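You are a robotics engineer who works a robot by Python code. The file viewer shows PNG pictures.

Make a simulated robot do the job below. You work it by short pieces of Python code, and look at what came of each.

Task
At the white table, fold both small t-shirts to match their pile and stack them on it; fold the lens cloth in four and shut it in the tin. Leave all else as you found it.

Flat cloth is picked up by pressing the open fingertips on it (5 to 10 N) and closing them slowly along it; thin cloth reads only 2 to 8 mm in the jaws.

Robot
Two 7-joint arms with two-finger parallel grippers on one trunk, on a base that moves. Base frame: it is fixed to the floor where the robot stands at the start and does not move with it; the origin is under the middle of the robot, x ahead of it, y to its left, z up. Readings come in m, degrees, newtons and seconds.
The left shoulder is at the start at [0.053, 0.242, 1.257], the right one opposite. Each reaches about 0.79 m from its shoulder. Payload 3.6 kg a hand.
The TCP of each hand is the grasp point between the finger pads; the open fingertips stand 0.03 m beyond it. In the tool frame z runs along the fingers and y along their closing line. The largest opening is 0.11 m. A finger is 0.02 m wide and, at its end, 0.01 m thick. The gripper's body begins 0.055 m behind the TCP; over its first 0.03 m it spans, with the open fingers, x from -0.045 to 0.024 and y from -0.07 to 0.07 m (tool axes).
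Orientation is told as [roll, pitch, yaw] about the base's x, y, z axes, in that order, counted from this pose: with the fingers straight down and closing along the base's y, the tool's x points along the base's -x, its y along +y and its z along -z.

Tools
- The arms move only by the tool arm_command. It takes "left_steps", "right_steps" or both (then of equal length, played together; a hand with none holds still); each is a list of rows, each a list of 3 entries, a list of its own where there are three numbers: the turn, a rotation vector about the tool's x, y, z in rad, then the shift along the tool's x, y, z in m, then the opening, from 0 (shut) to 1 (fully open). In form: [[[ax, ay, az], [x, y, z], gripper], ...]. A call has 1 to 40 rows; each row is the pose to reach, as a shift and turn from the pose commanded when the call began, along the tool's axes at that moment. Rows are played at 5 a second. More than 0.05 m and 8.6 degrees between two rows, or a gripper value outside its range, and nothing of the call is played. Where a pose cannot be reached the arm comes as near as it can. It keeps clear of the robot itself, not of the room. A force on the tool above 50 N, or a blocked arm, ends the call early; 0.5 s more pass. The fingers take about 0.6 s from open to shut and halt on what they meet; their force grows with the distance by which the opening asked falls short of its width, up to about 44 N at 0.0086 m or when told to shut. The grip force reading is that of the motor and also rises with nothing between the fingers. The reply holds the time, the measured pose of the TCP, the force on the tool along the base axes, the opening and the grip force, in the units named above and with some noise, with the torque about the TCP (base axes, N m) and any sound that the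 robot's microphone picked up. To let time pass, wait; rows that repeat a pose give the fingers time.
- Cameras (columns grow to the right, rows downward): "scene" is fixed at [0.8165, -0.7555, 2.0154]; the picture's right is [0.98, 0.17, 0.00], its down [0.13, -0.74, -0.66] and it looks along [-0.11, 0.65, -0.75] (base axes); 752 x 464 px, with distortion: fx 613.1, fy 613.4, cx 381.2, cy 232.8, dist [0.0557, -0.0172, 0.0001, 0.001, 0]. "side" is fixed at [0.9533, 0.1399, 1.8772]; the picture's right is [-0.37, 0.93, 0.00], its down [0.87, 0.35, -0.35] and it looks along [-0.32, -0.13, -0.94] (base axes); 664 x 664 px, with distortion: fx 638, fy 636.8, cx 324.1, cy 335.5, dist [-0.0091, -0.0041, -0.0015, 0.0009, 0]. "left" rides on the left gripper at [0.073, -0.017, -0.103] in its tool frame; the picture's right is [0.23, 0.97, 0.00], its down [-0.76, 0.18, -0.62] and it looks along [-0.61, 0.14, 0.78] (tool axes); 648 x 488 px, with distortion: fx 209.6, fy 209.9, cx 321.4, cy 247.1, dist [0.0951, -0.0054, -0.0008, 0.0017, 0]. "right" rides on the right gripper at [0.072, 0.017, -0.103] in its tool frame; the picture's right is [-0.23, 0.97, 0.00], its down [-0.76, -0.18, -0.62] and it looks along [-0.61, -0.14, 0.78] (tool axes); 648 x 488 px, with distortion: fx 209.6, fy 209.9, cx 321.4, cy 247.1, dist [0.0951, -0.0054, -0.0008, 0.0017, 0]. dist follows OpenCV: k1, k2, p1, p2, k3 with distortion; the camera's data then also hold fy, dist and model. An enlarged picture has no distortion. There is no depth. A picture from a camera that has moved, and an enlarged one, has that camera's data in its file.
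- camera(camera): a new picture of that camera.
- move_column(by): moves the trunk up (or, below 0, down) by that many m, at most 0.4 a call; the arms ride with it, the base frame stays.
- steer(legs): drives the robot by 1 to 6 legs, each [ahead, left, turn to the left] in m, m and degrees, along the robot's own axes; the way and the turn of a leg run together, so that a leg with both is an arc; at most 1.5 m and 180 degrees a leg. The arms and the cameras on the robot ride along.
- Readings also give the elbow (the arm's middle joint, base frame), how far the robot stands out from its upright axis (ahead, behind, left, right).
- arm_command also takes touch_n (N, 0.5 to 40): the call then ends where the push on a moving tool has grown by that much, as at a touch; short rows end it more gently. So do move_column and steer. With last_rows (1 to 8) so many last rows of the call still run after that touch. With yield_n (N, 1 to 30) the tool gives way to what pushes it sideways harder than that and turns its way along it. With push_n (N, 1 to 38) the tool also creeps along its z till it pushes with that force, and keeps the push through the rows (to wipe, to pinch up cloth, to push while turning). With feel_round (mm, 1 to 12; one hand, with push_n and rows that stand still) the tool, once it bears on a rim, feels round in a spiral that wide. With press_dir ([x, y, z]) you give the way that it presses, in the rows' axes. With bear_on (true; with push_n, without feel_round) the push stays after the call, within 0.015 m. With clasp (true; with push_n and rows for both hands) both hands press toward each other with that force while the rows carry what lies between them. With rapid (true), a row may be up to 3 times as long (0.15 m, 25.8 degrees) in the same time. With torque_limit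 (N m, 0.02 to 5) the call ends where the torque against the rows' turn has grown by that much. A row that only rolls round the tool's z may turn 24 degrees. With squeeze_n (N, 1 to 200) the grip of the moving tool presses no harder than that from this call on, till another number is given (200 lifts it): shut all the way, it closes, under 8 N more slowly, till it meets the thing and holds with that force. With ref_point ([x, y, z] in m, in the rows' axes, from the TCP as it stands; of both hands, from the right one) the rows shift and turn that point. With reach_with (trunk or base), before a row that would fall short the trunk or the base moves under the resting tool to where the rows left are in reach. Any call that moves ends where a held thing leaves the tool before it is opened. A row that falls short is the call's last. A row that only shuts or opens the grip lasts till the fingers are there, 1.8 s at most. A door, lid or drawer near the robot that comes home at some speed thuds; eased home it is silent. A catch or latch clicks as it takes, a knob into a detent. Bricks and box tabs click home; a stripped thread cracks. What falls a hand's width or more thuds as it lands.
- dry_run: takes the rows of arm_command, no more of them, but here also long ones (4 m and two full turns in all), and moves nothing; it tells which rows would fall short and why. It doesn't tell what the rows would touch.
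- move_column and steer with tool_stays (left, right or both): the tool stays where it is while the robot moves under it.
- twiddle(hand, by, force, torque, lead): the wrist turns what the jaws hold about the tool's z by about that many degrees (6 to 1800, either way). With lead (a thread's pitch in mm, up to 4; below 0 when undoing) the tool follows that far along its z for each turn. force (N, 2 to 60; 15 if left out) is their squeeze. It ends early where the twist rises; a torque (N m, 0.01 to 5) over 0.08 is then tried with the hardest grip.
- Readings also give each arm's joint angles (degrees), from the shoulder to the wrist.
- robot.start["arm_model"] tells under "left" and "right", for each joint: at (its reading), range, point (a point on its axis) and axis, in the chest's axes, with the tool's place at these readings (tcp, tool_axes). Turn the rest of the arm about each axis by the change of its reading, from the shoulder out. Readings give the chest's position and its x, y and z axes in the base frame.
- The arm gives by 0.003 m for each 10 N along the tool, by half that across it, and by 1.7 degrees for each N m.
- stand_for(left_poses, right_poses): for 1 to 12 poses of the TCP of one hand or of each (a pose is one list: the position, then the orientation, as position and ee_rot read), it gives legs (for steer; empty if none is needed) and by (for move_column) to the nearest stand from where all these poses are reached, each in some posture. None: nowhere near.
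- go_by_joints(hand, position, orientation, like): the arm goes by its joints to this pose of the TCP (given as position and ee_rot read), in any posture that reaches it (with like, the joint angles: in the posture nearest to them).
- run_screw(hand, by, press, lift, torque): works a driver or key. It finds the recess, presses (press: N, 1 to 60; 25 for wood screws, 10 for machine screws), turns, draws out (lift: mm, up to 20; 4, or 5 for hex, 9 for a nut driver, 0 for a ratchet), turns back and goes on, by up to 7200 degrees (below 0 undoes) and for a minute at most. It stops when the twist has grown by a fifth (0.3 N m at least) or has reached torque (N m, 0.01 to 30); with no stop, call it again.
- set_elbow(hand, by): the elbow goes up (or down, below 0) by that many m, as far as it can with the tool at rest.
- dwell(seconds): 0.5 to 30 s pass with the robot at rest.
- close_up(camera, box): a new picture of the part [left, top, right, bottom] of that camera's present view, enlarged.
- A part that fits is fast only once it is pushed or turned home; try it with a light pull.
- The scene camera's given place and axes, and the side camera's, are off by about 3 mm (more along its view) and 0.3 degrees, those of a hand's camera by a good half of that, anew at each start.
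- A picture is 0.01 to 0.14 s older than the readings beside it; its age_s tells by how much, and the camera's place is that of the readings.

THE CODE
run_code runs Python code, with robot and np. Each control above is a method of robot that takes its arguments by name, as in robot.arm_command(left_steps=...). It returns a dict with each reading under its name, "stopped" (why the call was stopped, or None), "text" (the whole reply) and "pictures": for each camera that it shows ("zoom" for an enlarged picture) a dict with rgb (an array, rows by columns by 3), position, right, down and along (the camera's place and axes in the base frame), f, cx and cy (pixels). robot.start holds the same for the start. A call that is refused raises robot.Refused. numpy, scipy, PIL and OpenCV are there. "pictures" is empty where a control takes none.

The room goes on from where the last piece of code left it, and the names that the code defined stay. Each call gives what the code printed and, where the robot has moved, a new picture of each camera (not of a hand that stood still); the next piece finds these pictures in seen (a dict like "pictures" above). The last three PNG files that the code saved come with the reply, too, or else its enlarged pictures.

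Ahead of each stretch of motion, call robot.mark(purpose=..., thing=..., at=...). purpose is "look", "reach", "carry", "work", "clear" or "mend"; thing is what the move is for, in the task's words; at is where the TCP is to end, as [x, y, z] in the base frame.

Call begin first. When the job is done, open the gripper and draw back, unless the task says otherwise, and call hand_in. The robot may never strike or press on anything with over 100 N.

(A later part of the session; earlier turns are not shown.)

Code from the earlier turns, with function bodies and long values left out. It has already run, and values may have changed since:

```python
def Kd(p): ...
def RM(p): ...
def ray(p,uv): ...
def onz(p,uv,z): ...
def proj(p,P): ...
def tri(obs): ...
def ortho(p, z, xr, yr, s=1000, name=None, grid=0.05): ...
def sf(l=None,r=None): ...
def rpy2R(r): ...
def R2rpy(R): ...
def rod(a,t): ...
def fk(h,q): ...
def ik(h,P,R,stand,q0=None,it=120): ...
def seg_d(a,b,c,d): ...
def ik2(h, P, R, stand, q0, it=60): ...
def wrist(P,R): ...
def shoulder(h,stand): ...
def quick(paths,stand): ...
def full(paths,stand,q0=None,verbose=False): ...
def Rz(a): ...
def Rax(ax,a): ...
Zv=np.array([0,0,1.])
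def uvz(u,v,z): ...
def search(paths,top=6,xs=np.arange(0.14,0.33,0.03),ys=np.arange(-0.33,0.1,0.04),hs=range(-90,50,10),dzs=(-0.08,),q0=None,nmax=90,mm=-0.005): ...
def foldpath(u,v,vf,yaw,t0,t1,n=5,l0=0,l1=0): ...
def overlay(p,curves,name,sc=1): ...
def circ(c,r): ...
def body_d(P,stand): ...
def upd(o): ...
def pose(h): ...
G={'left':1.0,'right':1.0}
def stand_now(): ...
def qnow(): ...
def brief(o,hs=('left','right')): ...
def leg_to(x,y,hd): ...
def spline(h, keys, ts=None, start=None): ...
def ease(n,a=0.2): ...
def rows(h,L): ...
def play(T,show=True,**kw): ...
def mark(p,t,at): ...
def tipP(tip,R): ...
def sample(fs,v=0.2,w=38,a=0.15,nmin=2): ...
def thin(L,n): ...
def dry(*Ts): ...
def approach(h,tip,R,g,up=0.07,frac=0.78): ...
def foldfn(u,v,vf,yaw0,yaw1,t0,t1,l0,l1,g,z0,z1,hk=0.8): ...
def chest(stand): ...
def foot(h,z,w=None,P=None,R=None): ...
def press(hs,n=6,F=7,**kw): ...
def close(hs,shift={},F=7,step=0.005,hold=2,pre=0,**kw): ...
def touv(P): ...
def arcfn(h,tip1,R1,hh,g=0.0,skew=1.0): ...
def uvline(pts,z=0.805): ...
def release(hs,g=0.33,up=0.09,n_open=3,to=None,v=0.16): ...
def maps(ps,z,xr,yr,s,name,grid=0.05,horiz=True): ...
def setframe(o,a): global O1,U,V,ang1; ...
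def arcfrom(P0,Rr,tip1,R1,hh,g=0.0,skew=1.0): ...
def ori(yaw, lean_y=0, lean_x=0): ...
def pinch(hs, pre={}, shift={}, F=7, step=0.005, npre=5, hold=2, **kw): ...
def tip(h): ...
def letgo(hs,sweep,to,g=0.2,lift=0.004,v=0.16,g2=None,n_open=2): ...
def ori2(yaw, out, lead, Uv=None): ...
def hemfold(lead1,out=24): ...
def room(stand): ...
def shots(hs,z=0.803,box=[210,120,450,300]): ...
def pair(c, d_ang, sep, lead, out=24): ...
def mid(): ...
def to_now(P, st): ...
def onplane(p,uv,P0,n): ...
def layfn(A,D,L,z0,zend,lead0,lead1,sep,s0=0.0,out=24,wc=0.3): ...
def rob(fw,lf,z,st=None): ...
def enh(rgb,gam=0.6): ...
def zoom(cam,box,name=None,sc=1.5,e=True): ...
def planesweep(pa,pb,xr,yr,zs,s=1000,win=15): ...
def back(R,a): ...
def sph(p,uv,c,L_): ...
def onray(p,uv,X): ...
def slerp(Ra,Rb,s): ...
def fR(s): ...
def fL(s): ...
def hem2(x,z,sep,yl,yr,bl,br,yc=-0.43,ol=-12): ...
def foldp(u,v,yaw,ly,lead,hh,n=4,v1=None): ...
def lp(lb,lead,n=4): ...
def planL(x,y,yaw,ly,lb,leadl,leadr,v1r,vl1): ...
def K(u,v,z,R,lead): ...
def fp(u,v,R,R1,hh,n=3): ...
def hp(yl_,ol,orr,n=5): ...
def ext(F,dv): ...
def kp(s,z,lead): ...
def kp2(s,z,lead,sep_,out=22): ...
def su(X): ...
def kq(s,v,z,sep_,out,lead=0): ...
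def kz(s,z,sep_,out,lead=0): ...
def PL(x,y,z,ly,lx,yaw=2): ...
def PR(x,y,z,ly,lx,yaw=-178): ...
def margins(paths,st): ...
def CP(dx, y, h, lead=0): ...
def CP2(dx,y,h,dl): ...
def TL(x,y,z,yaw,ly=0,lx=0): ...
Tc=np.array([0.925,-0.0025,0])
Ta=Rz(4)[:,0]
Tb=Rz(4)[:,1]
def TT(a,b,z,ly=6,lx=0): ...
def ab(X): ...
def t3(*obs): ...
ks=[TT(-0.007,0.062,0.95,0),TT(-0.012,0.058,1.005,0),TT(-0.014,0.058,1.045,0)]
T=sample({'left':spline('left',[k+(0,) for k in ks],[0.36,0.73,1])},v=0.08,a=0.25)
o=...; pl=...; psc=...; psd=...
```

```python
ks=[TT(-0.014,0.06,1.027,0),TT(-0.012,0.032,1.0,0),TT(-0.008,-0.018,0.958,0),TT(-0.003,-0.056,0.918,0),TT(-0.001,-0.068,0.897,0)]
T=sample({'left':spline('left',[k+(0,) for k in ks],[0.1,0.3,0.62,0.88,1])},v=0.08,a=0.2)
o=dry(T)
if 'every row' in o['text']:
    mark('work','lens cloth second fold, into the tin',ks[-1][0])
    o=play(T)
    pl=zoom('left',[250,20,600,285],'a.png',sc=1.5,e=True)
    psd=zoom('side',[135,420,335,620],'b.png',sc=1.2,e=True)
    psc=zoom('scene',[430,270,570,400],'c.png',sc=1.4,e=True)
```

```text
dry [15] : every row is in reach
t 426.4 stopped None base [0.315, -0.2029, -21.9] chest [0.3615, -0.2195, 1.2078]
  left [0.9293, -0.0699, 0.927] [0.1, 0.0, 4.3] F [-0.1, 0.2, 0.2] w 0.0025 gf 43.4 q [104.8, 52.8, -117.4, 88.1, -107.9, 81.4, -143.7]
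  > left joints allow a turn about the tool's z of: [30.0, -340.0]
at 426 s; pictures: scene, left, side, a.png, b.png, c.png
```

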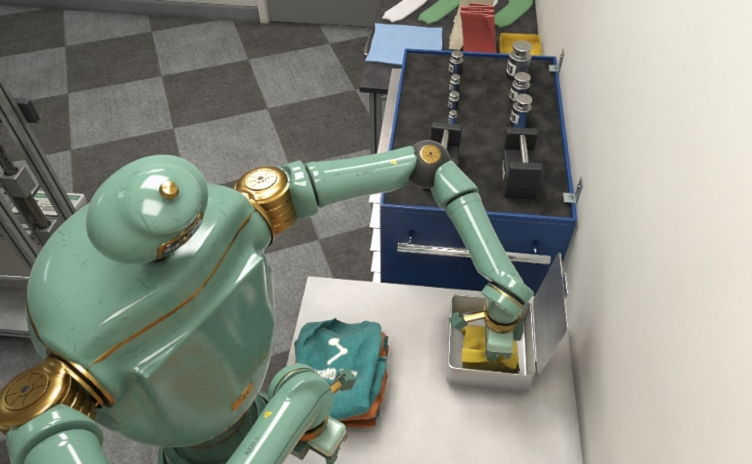

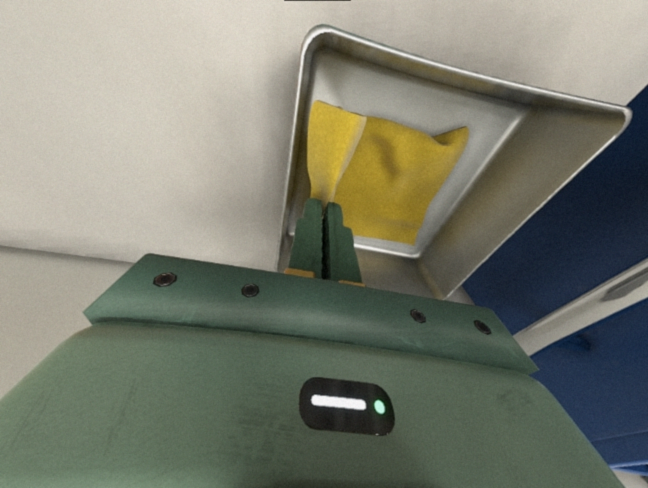

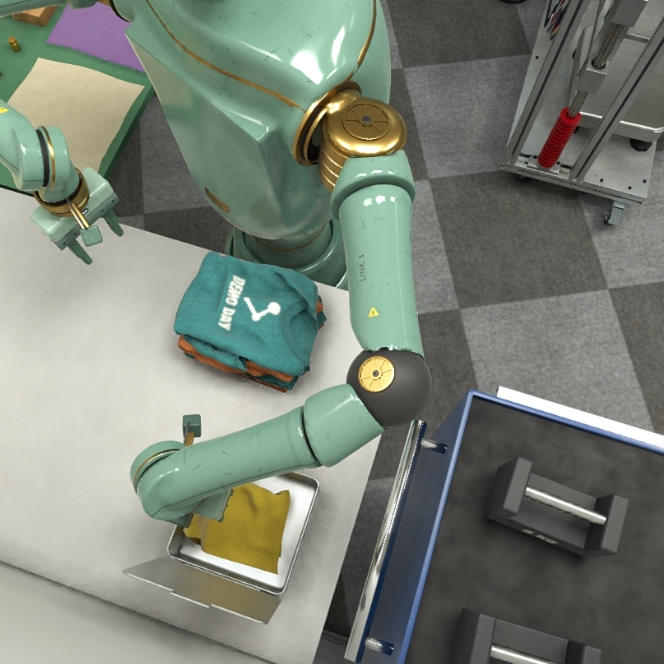

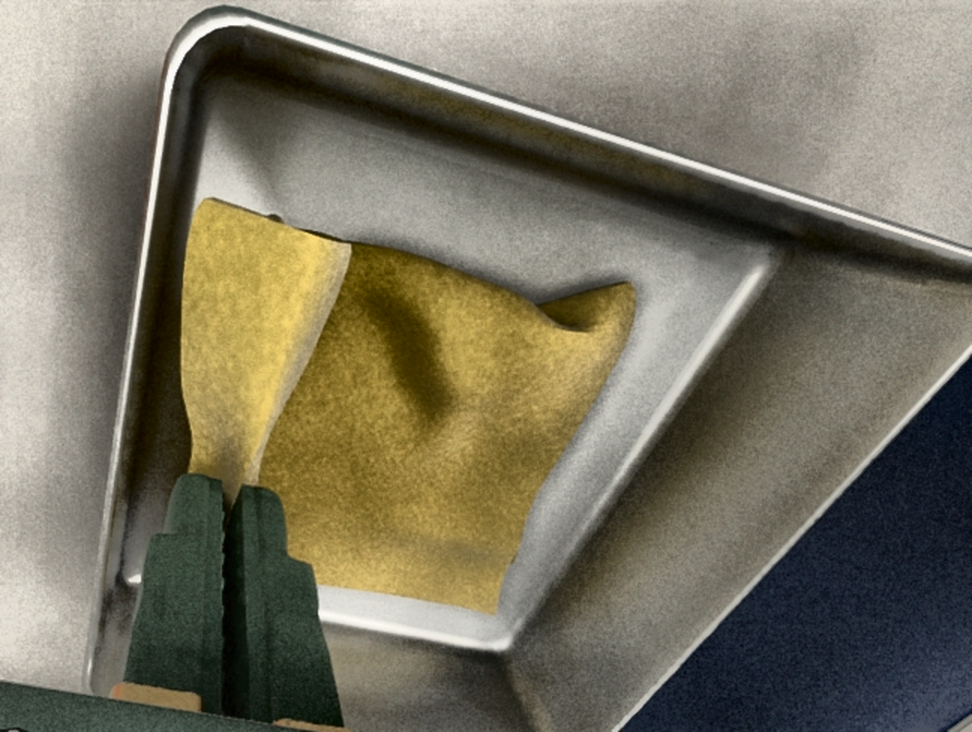

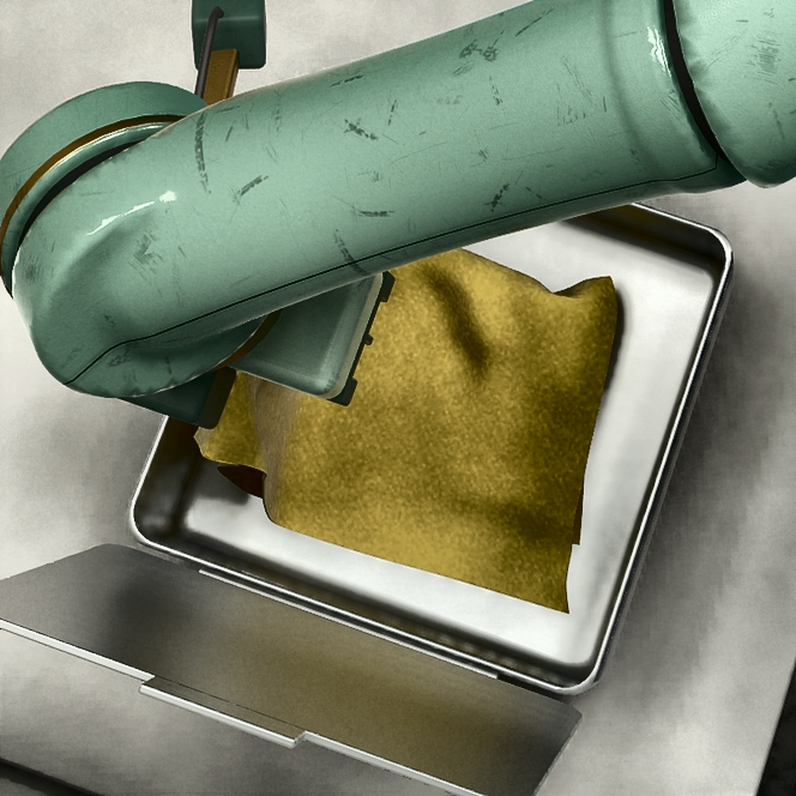

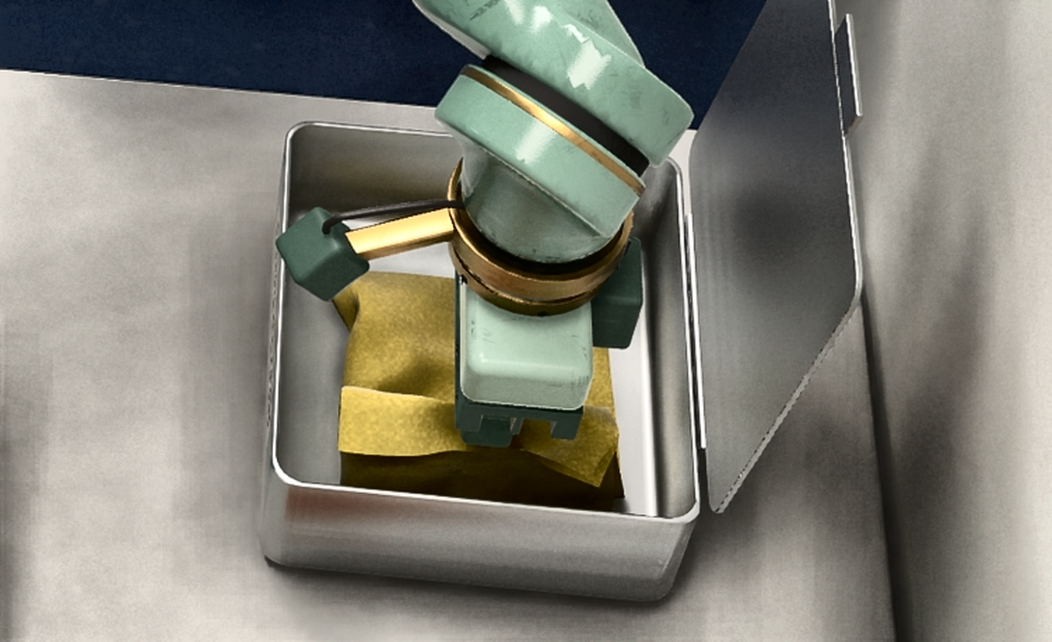

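```python
print('upper far',t3((psd,(570,612),1.2),(pl,(496,613),1.5)))
print('lower far',ab(onz(psd,np.array((580,543))/1.2,0.805)))
print('near',t3((psd,(612,278),1.2),(pl,(630,283),1.5)))
print('dent',t3((psd,(555,293),1.2),(pl,(560,320),1.5)))
print('near side',t3((psd,(465,248),1.2),(pl,(380,246),1.5)),'far side',ab(onz(psd,np.array((272,522))/1.2,0.815)))
print('tail near',t3((psc,(338,452),1.4),(pl,(208,198),1.5)),'ridge near',t3((psc,(343,388),1.4),(pl,(350,243),1.5)))
print('tail far',t3((psc,(600,485),1.4),(psd,(200,455),1.2)),ab(tip('left')))
```

```text
upper far ((0.064, 0.072, 0.811), [0.0004, 0.0004])
lower far (0.038, 0.067, 0.805)
near ((-0.064, 0.046, 0.813), [0.0003, 0.0003])
dent ((-0.051, 0.027, 0.821), [0.0004, 0.0004])
near side ((-0.056, -0.022, 0.778), [0.0037, 0.0037]) far side (0.068, -0.052, 0.815)
tail near ((-0.062, -0.085, 0.887), [0.0001, 0.0001]) ridge near ((-0.061, -0.058, 0.893), [0.0003, 0.0003])
tail far ((0.051, -0.077, 0.867), [0.0014, 0.0014]) (-0.0, -0.067, 0.897)
at 426 s; pictures: none, as the robot has not moved
```

```python
def TY(a,b,z,yaw,lx=0):R=ori(yaw,0,lx);return (tipP(Tc+a*Ta+b*Tb+z*Zv,R),R)
ks=[TY(0.001,-0.04,0.891,6,2),TY(0.003,-0.005,0.866,9,5),TY(0.004,0.016,0.84,11,6),TY(0.005,0.021,0.826,12,6)]
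T=sample({'left':spline('left',[k+(0,) for k in ks],[0.24,0.6,0.87,1])},v=0.07,a=0.25)
o=dry(T)
if 'every row' in o['text']:
    o=play(T)
    pl=zoom('left',[130,20,520,310],'a.png',sc=1.5,e=True)
    psd=zoom('side',[135,420,335,620],'b.png',sc=1.2,e=True)
    psc=zoom('scene',[430,270,570,400],'c.png',sc=1.4,e=True)
```

```text
dry [11] : every row is in reach
t 429.0 stopped None base [0.315, -0.2029, -21.9] chest [0.3613, -0.2194, 1.2078]
  left [0.9279, 0.0218, 0.8555] [-6.0, 0.2, 11.8] F [-0.1, 0.3, 0.1] w 0.0025 gf 43.8 q [93.7, 64.4, -115.4, 84.4, -102.5, 66.4, -146.5]
  > left joints allow a turn about the tool's z of: [20.0, -320.0]
at 429 s; pictures: scene, left, side, a.png, b.png, c.png
```

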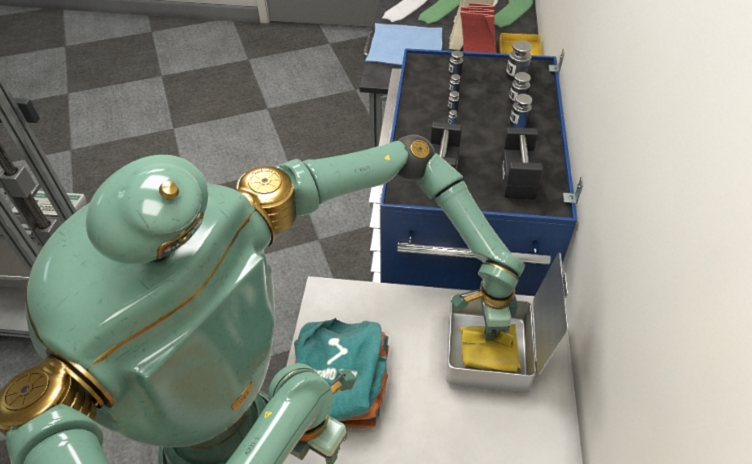

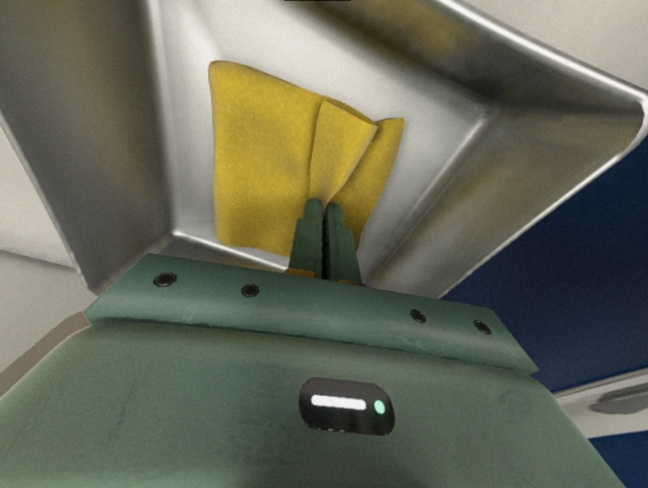

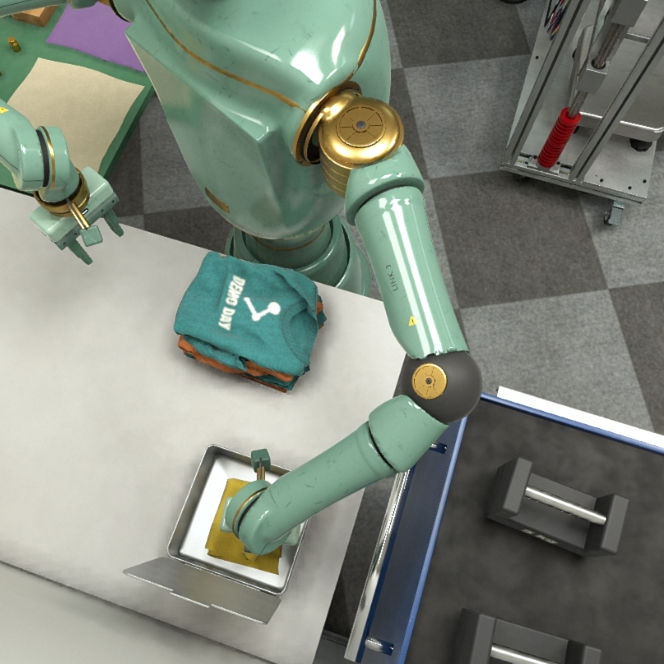

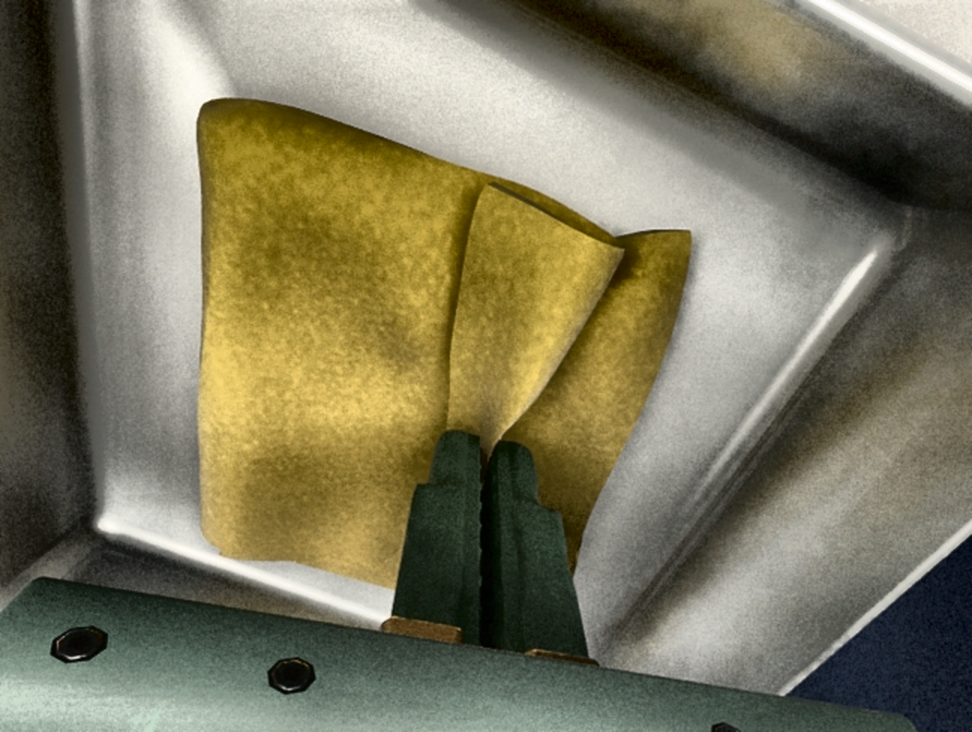

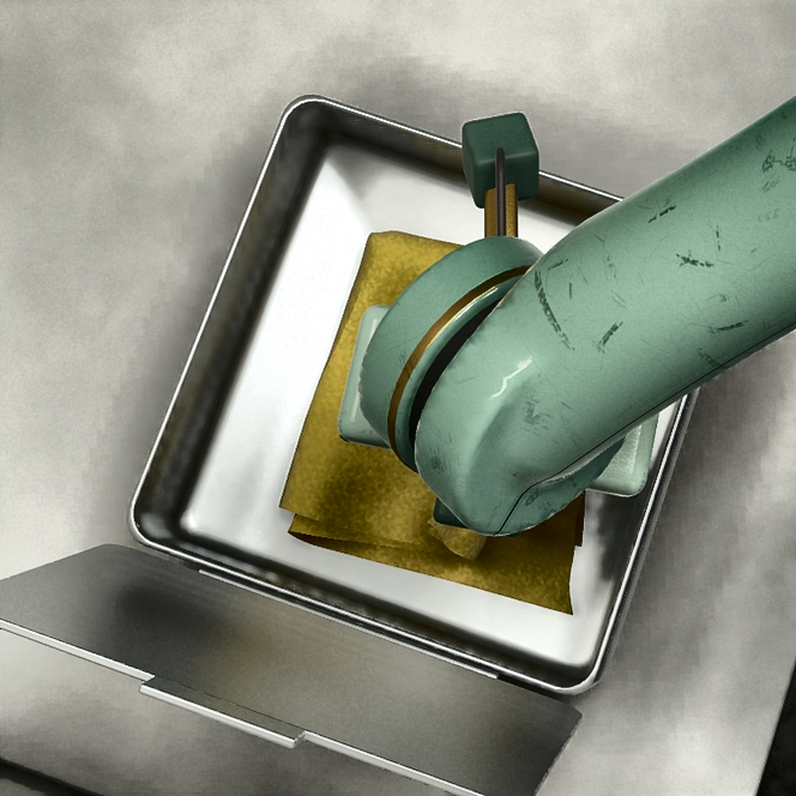

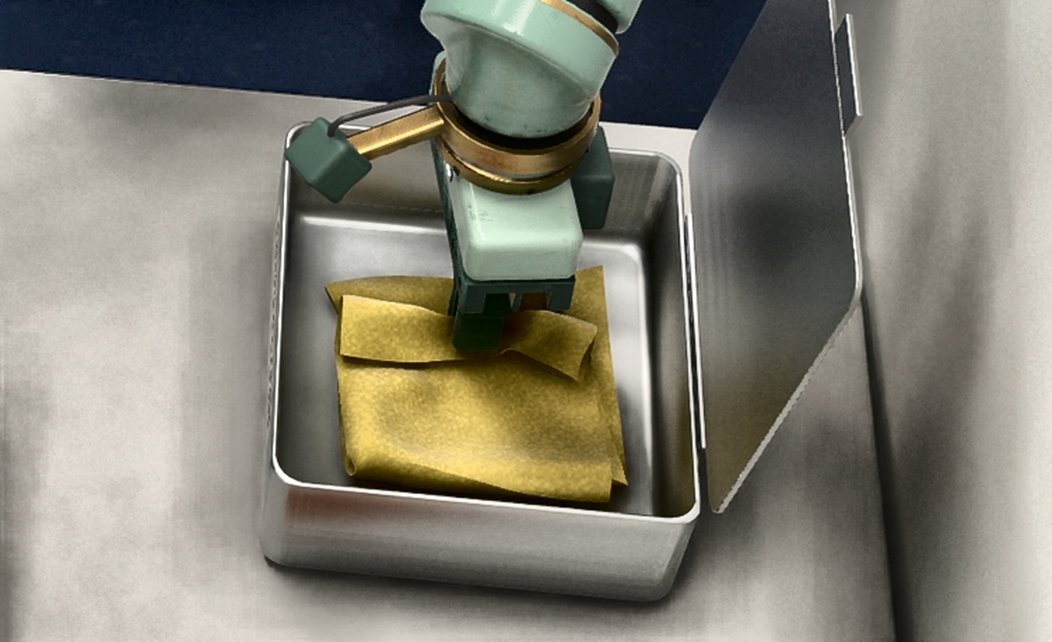

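```python
k0=TY(0.007,0.022,0.824,12,6)
T={'left':[k0+(0,),k0+(0.07,),k0+(0.15,),k0+(0.16,)]}
G0=dict(G);G['left']=0.16
f=spline('left',[TY(0.007,0.034,0.836,12,5)+(0.16,),TY(0.006,0.048,0.856,12,3)+(0.16,),TY(0.004,0.05,0.885,12,0)+(0.16,)],[0.3,0.65,1],start=k0);G.update(G0)
T['left']+=sample({'left':f},v=0.05,a=0.25)['left']
o=dry(T)
if 'every row' in o['text']:
    mark('clear','lens cloth',T['left'][-1][0])
    o=play(T)
    pl=zoom('left',[100,0,480,285],'a.png',sc=1.5,e=True)
    psd=zoom('side',[135,420,335,620],'b.png',sc=1.2,e=True)
    psc=zoom('scene',[430,270,570,400],'c.png',sc=1.4,e=True)
```

```text
dry [13] : every row is in reach
t 432.1 stopped None base [0.315, -0.2029, -21.9] chest [0.3614, -0.2195, 1.2078]
  left [0.9253, 0.0479, 0.9152] [-0.3, 0.0, 12.3] F [-0.2, 0.2, 0.0] w 0.016 gf 0.1 q [103.8, 68.5, -117.1, 89.1, -110.2, 81.2, -149.5]
  > left joints allow a turn about the tool's z of: [20.0, -320.0]
at 432 s; pictures: scene, left, side, a.png, b.png, c.png
```

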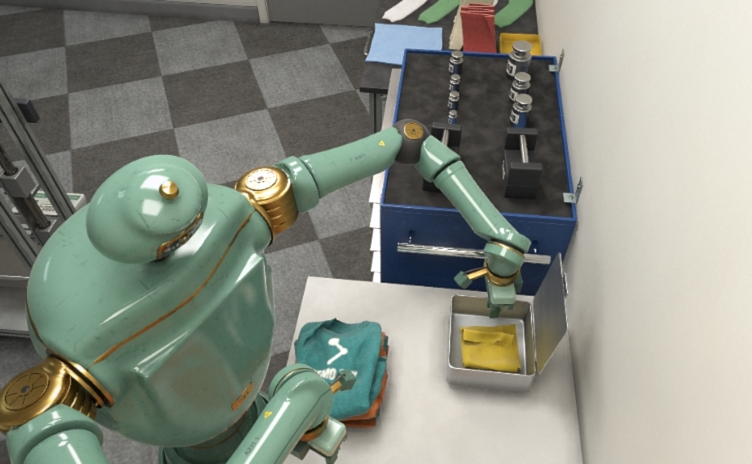

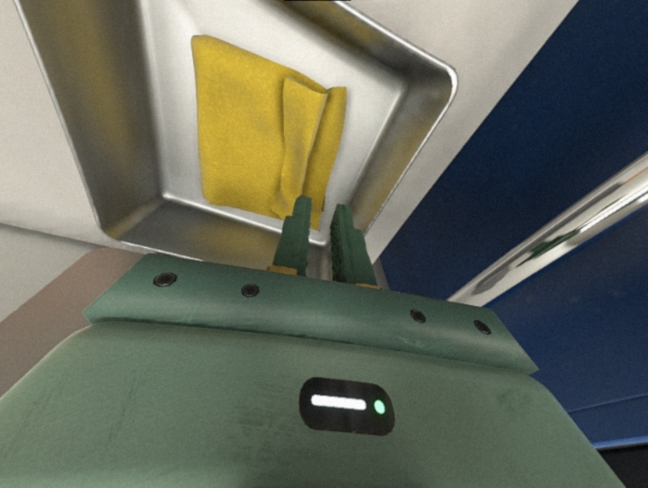

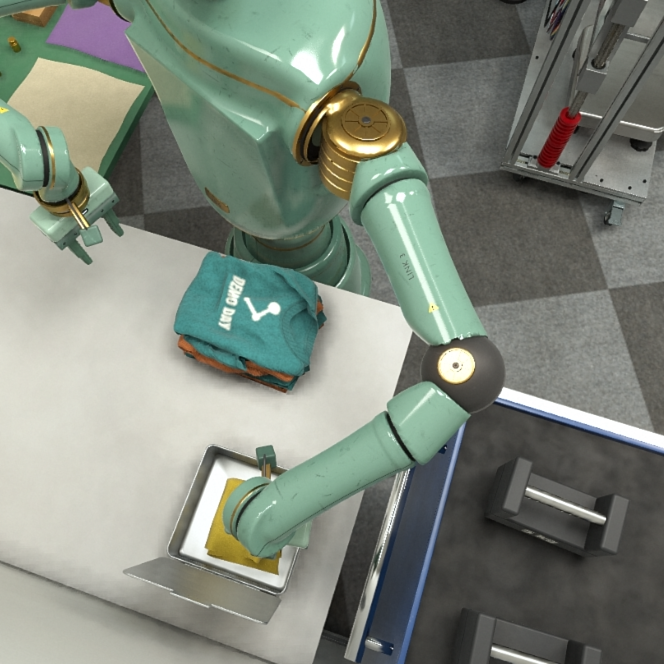

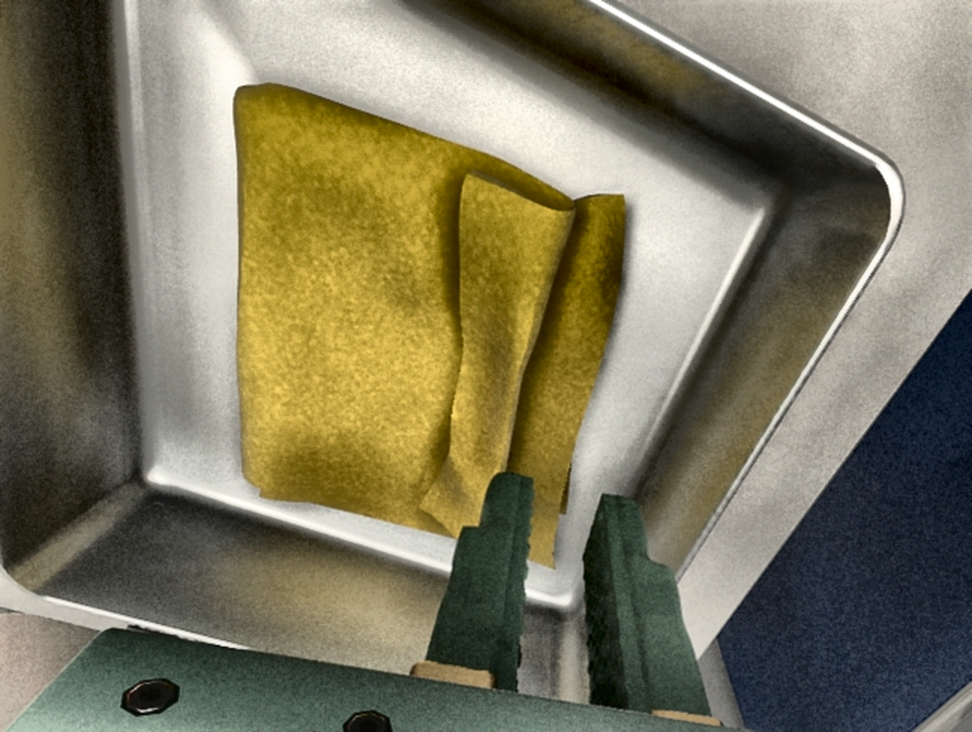

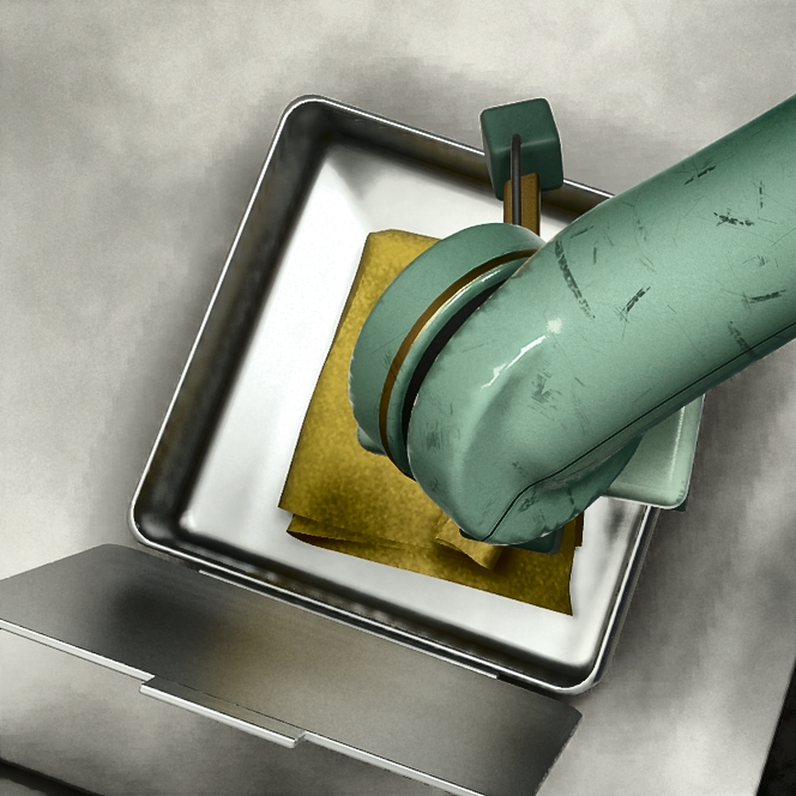

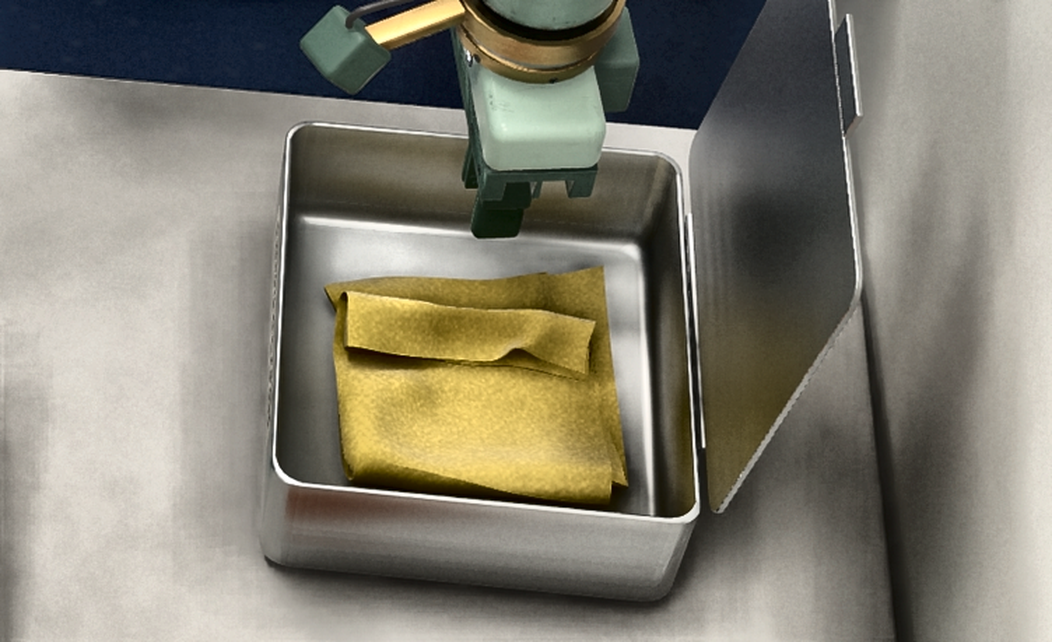

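```python
print('tail near',t3((psc,(346,346),1.4),(pl,(464,176),1.5)),'crease near',t3((psc,(346,293),1.4),(pl,(574,211),1.5)))
print('tail far',t3((psc,(585,375),1.4),(pl,(420,507),1.5),(psd,(435,541),1.2)),'crease far',t3((psc,(595,322),1.4),(psd,(492,568),1.2)))
for z in (0.818,0.826):print(z,'edge mid',ab(onz(psc,np.array((470,358))/1.4,z)),ab(onz(pl,np.array((461,370))/1.5,z)),'crease mid',ab(onz(psc,np.array((470,308))/1.4,z)),ab(onz(pl,np.array((523,370))/1.5,z)))
print('fold',t3((psc,(350,478),1.4),(pl,(238,92),1.5),(psd,(370,233),1.2)),t3((psc,(609,502),1.4),(psd,(279,508),1.2)))
```

```text
tail near ((-0.054, 0.001, 0.833), [0.0009, 0.0009]) crease near ((-0.056, 0.03, 0.832), [0.0006, 0.0006])
tail far ((0.056, 0.011, 0.812), [0.0009, 0.0015, 0.0016]) crease far ((0.059, 0.037, 0.815), [0.0015, 0.0015])
0.818 edge mid (0.003, 0.01, 0.818) (-0.002, 0.012, 0.818) crease mid (0.003, 0.037, 0.818) (-0.009, 0.031, 0.818)
0.826 edge mid (0.001, 0.005, 0.826) (-0.004, 0.012, 0.826) crease mid (0.002, 0.031, 0.826) (-0.012, 0.031, 0.826)
fold ((-0.049, -0.057, 0.82), [0.0016, 0.0028, 0.0027]) ((0.063, -0.052, 0.81), [0.0007, 0.0007])
at 432 s; pictures: none, as the robot has not moved
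```

```python
g0=0.004/0.11
k1=TY(-0.006,-0.006,0.85,10,0);k2=TY(-0.006,-0.008,0.822,10,0)
T=sample({'left':spline('left',[k1+(g0,),k2+(g0,)],[0.7,1])},v=0.09,a=0.3)
mark('mend','lens cloth (smooth the turned end)',k2[0])
o=play(T,show=False)
zoom('left',[210,120,450,300],'a.png',sc=1,e=True)
n=12;W=0.061
rw=[[[0,0,0],[0,0,0],round(g0,4)] for i in range(5)]+[[[0,0,0],[0,round((W-0.004)/2*min(1,i/n),5),0],round((0.004+(W-0.004)*min(1,i/n))/0.11,4)] for i in range(1,n+2)]
o=upd(robot.arm_command(left_steps=rw,push_n=3));G['left']=W/0.11;brief(o,['left']);print(ab(tip('left')))
pl=zoom('left',[150,40,520,320],'b.png',sc=1.4,e=True)
psc=zoom('scene',[430,270,570,400],'c.png',sc=1.4,e=True)
```

```text
t 437.8 stopped None base [0.315, -0.2029, -21.9] chest [0.3615, -0.2193, 1.2069]
  left [0.9141, 0.0172, 0.8411] [0.1, -0.1, 9.9] F [-0.1, -0.5, 2.5] w 0.0605 gf 0.0 q [94.2, 61.8, -118.5, 86.8, -109.0, 68.9, -141.7]
  > left joints allow a turn about the tool's z of: [30.0, -320.0]
(-0.009, 0.02, 0.811)
at 438 s; pictures: scene, left, side, a.png, b.png, c.png
```

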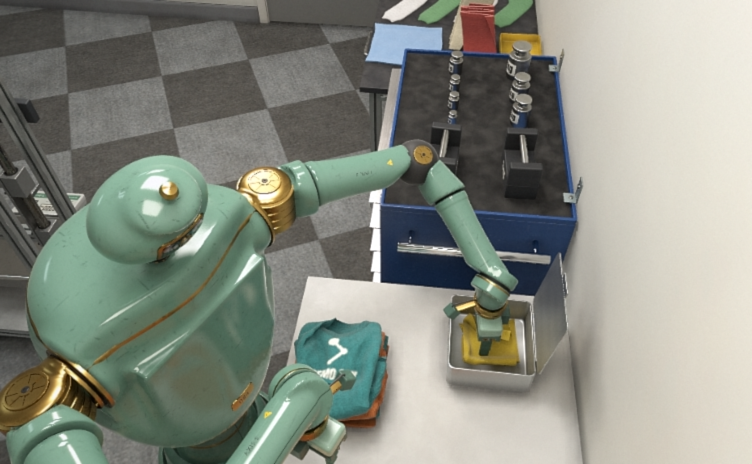

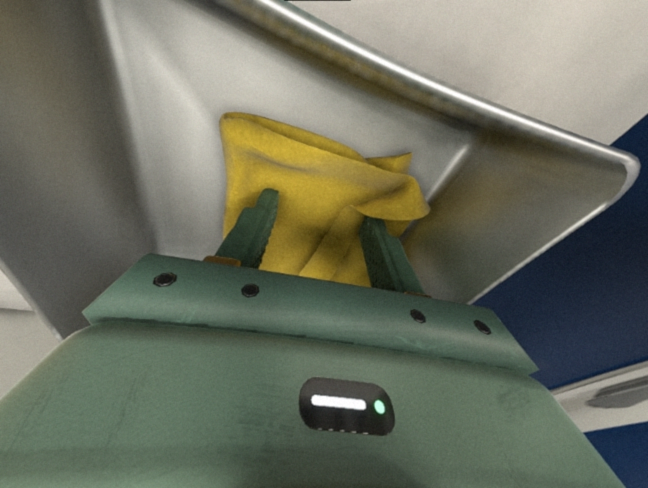

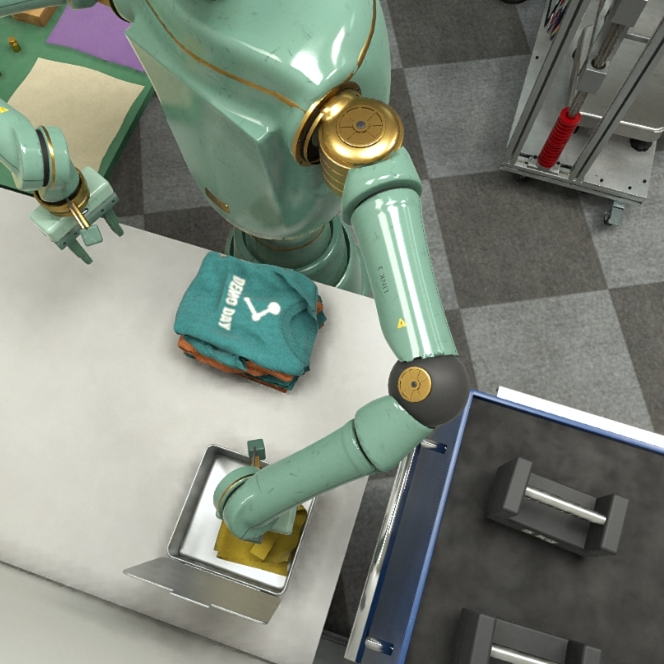

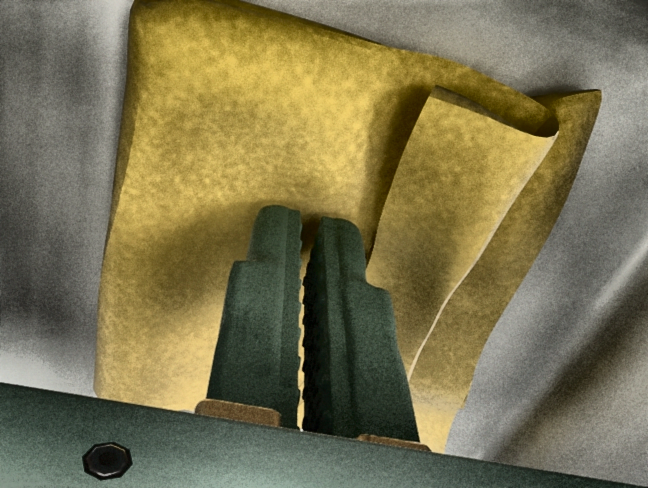

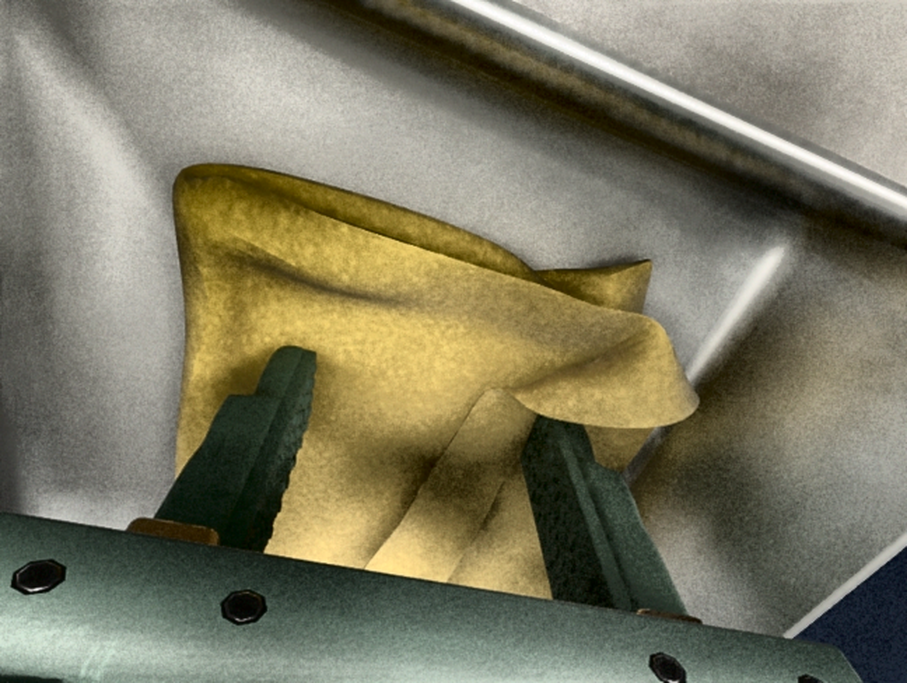

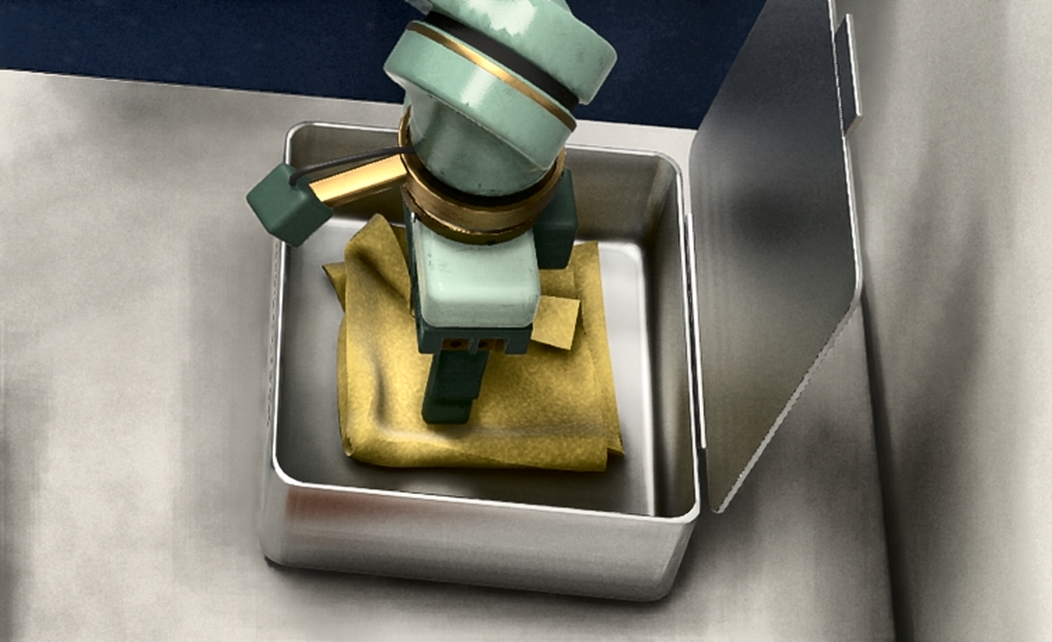

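```python
P,R=pose('left')
T=sample({'left':spline('left',[(P+0.03*Zv,R,G['left']),TY(0.0,0.02,0.885,10,0)+(0.2,)],[0.45,1])},v=0.08,a=0.3)
o=play(T)
pl=zoom('left',[150,20,500,285],'a.png',sc=1.5,e=True)
psd=zoom('side',[135,420,335,620],'b.png',sc=1.2,e=True)
psc=zoom('scene',[430,270,570,400],'c.png',sc=1.4,e=True)
```

```text
t 439.4 stopped None base [0.315, -0.2029, -21.9] chest [0.3617, -0.2193, 1.2069]
  left [0.9238, 0.0176, 0.9143] [0.0, 0.1, 9.8] F [-0.1, 0.3, -0.3] w 0.0223 gf 0.1 q [104.2, 64.9, -117.7, 90.2, -110.1, 80.9, -147.3]
  > left joints allow a turn about the tool's z of: [20.0, -320.0]
at 439 s; pictures: scene, left, side, a.png, b.png, c.png
```

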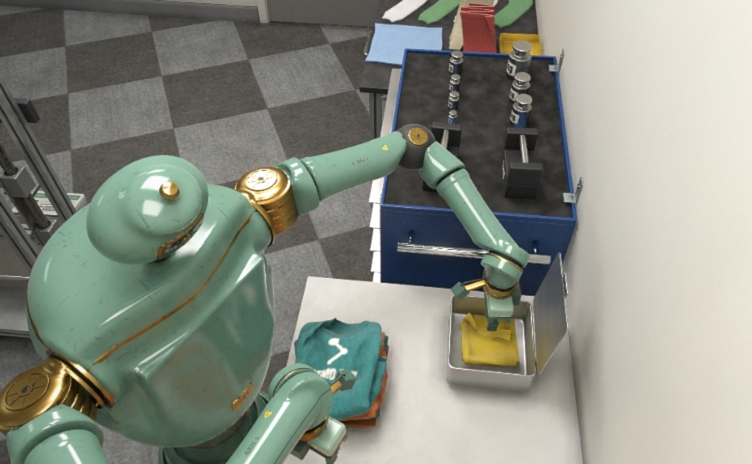

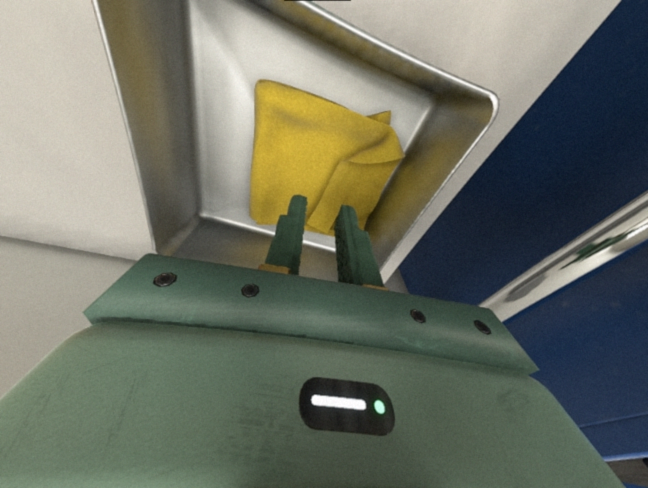

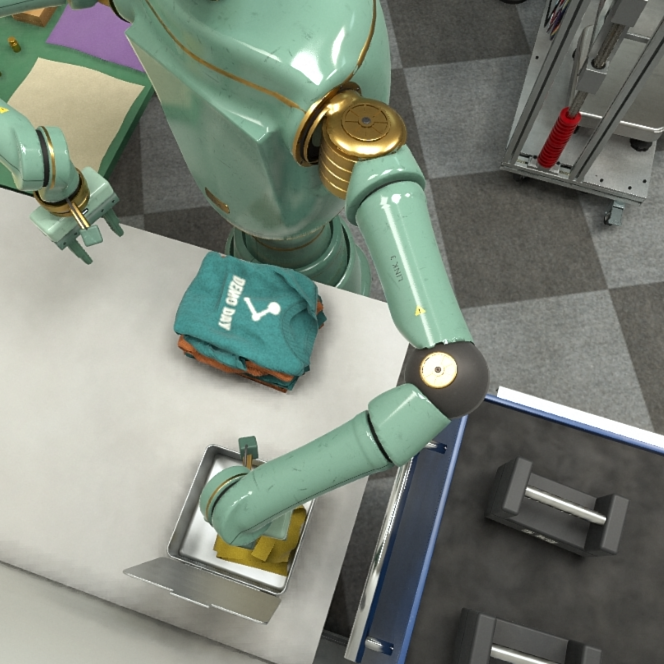

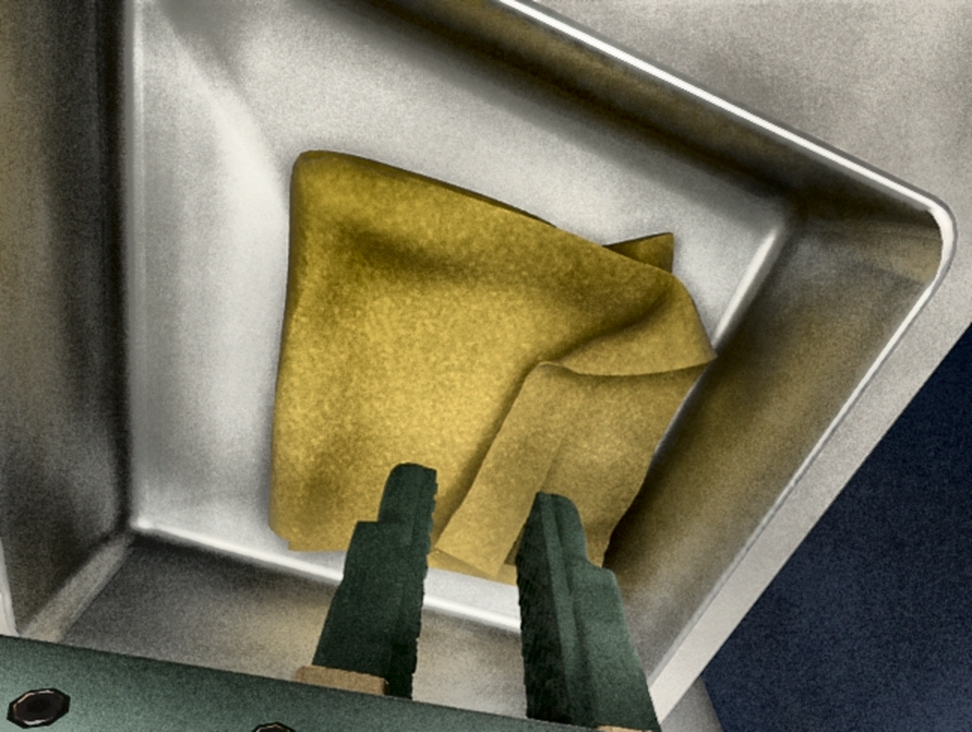

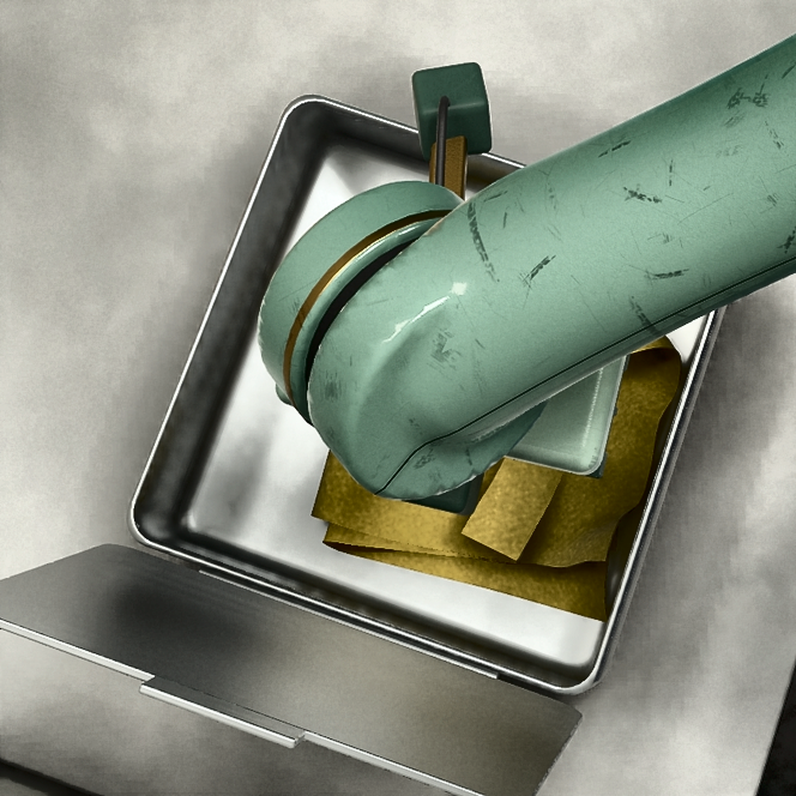

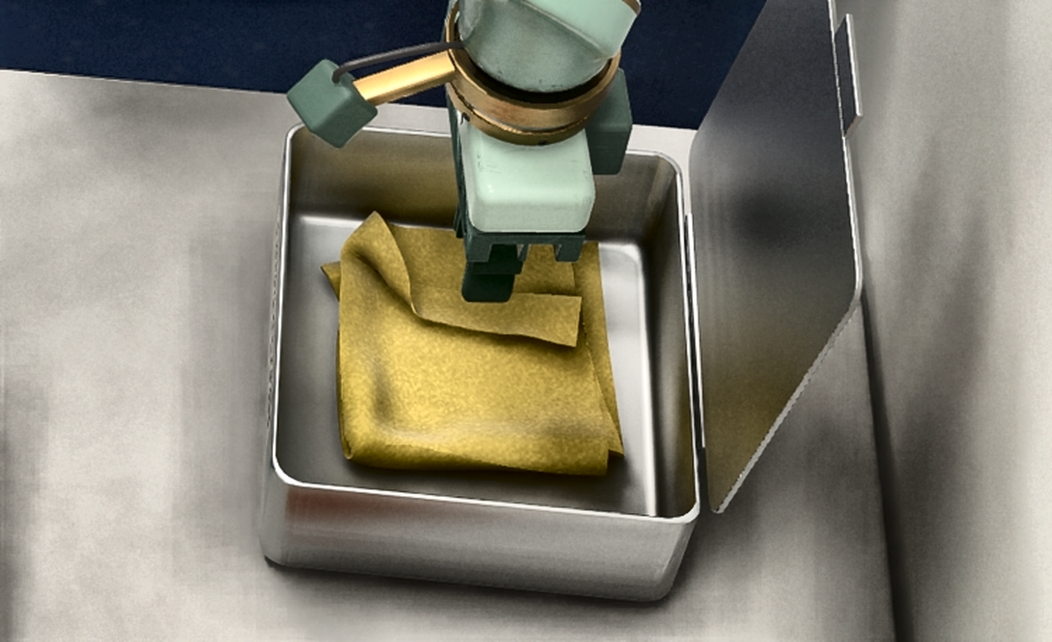

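```python
print('corner',t3((psc,(376,211),1.4),(pl,(715,360),1.5)))
print('knee',t3((psc,(413,313),1.4),(pl,(540,363),1.5)))
print('near side',t3((psc,(343,248),1.4),(pl,(674,273),1.5)))
print('tail far',t3((psc,(576,346),1.4),(pl,(438,550),1.5),(psd,(462,533),1.2)),'crease far',t3((psc,(581,297),1.4),(pl,(497,573),1.5),(psd,(517,560),1.2)))
print('layer3 far',ab(onz(psd,np.array((607,560))/1.2,0.812)),'layer2 far',ab(onz(psd,np.array((603,620))/1.2,0.812)))
print('fold',t3((psc,(348,458),1.4),(pl,(297,157),1.5)),t3((psc,(606,474),1.4),(psd,(312,516),1.2)))
pl2=zoom('left',[305,115,415,200],'a.png',sc=1.5,e=True)
psc2=zoom('scene',[455,305,515,345],'c.png',sc=1.4,e=True)
```

```text
corner ((-0.042, 0.079, 0.828), [0.0006, 0.0006])
knee ((-0.023, 0.032, 0.816), [0.0003, 0.0003])
near side ((-0.058, 0.055, 0.831), [0.0011, 0.0011])
tail far ((0.05, 0.021, 0.82), [0.0012, 0.0014, 0.0018]) crease far ((0.053, 0.046, 0.822), [0.0007, 0.0007, 0.0014])
layer3 far (0.04, 0.08, 0.812) layer2 far (0.062, 0.086, 0.812)
fold ((-0.051, -0.047, 0.818), [0.0009, 0.0009]) ((0.062, -0.038, 0.81), [0.0009, 0.0009])
at 439 s; pictures: a.png, c.png
```

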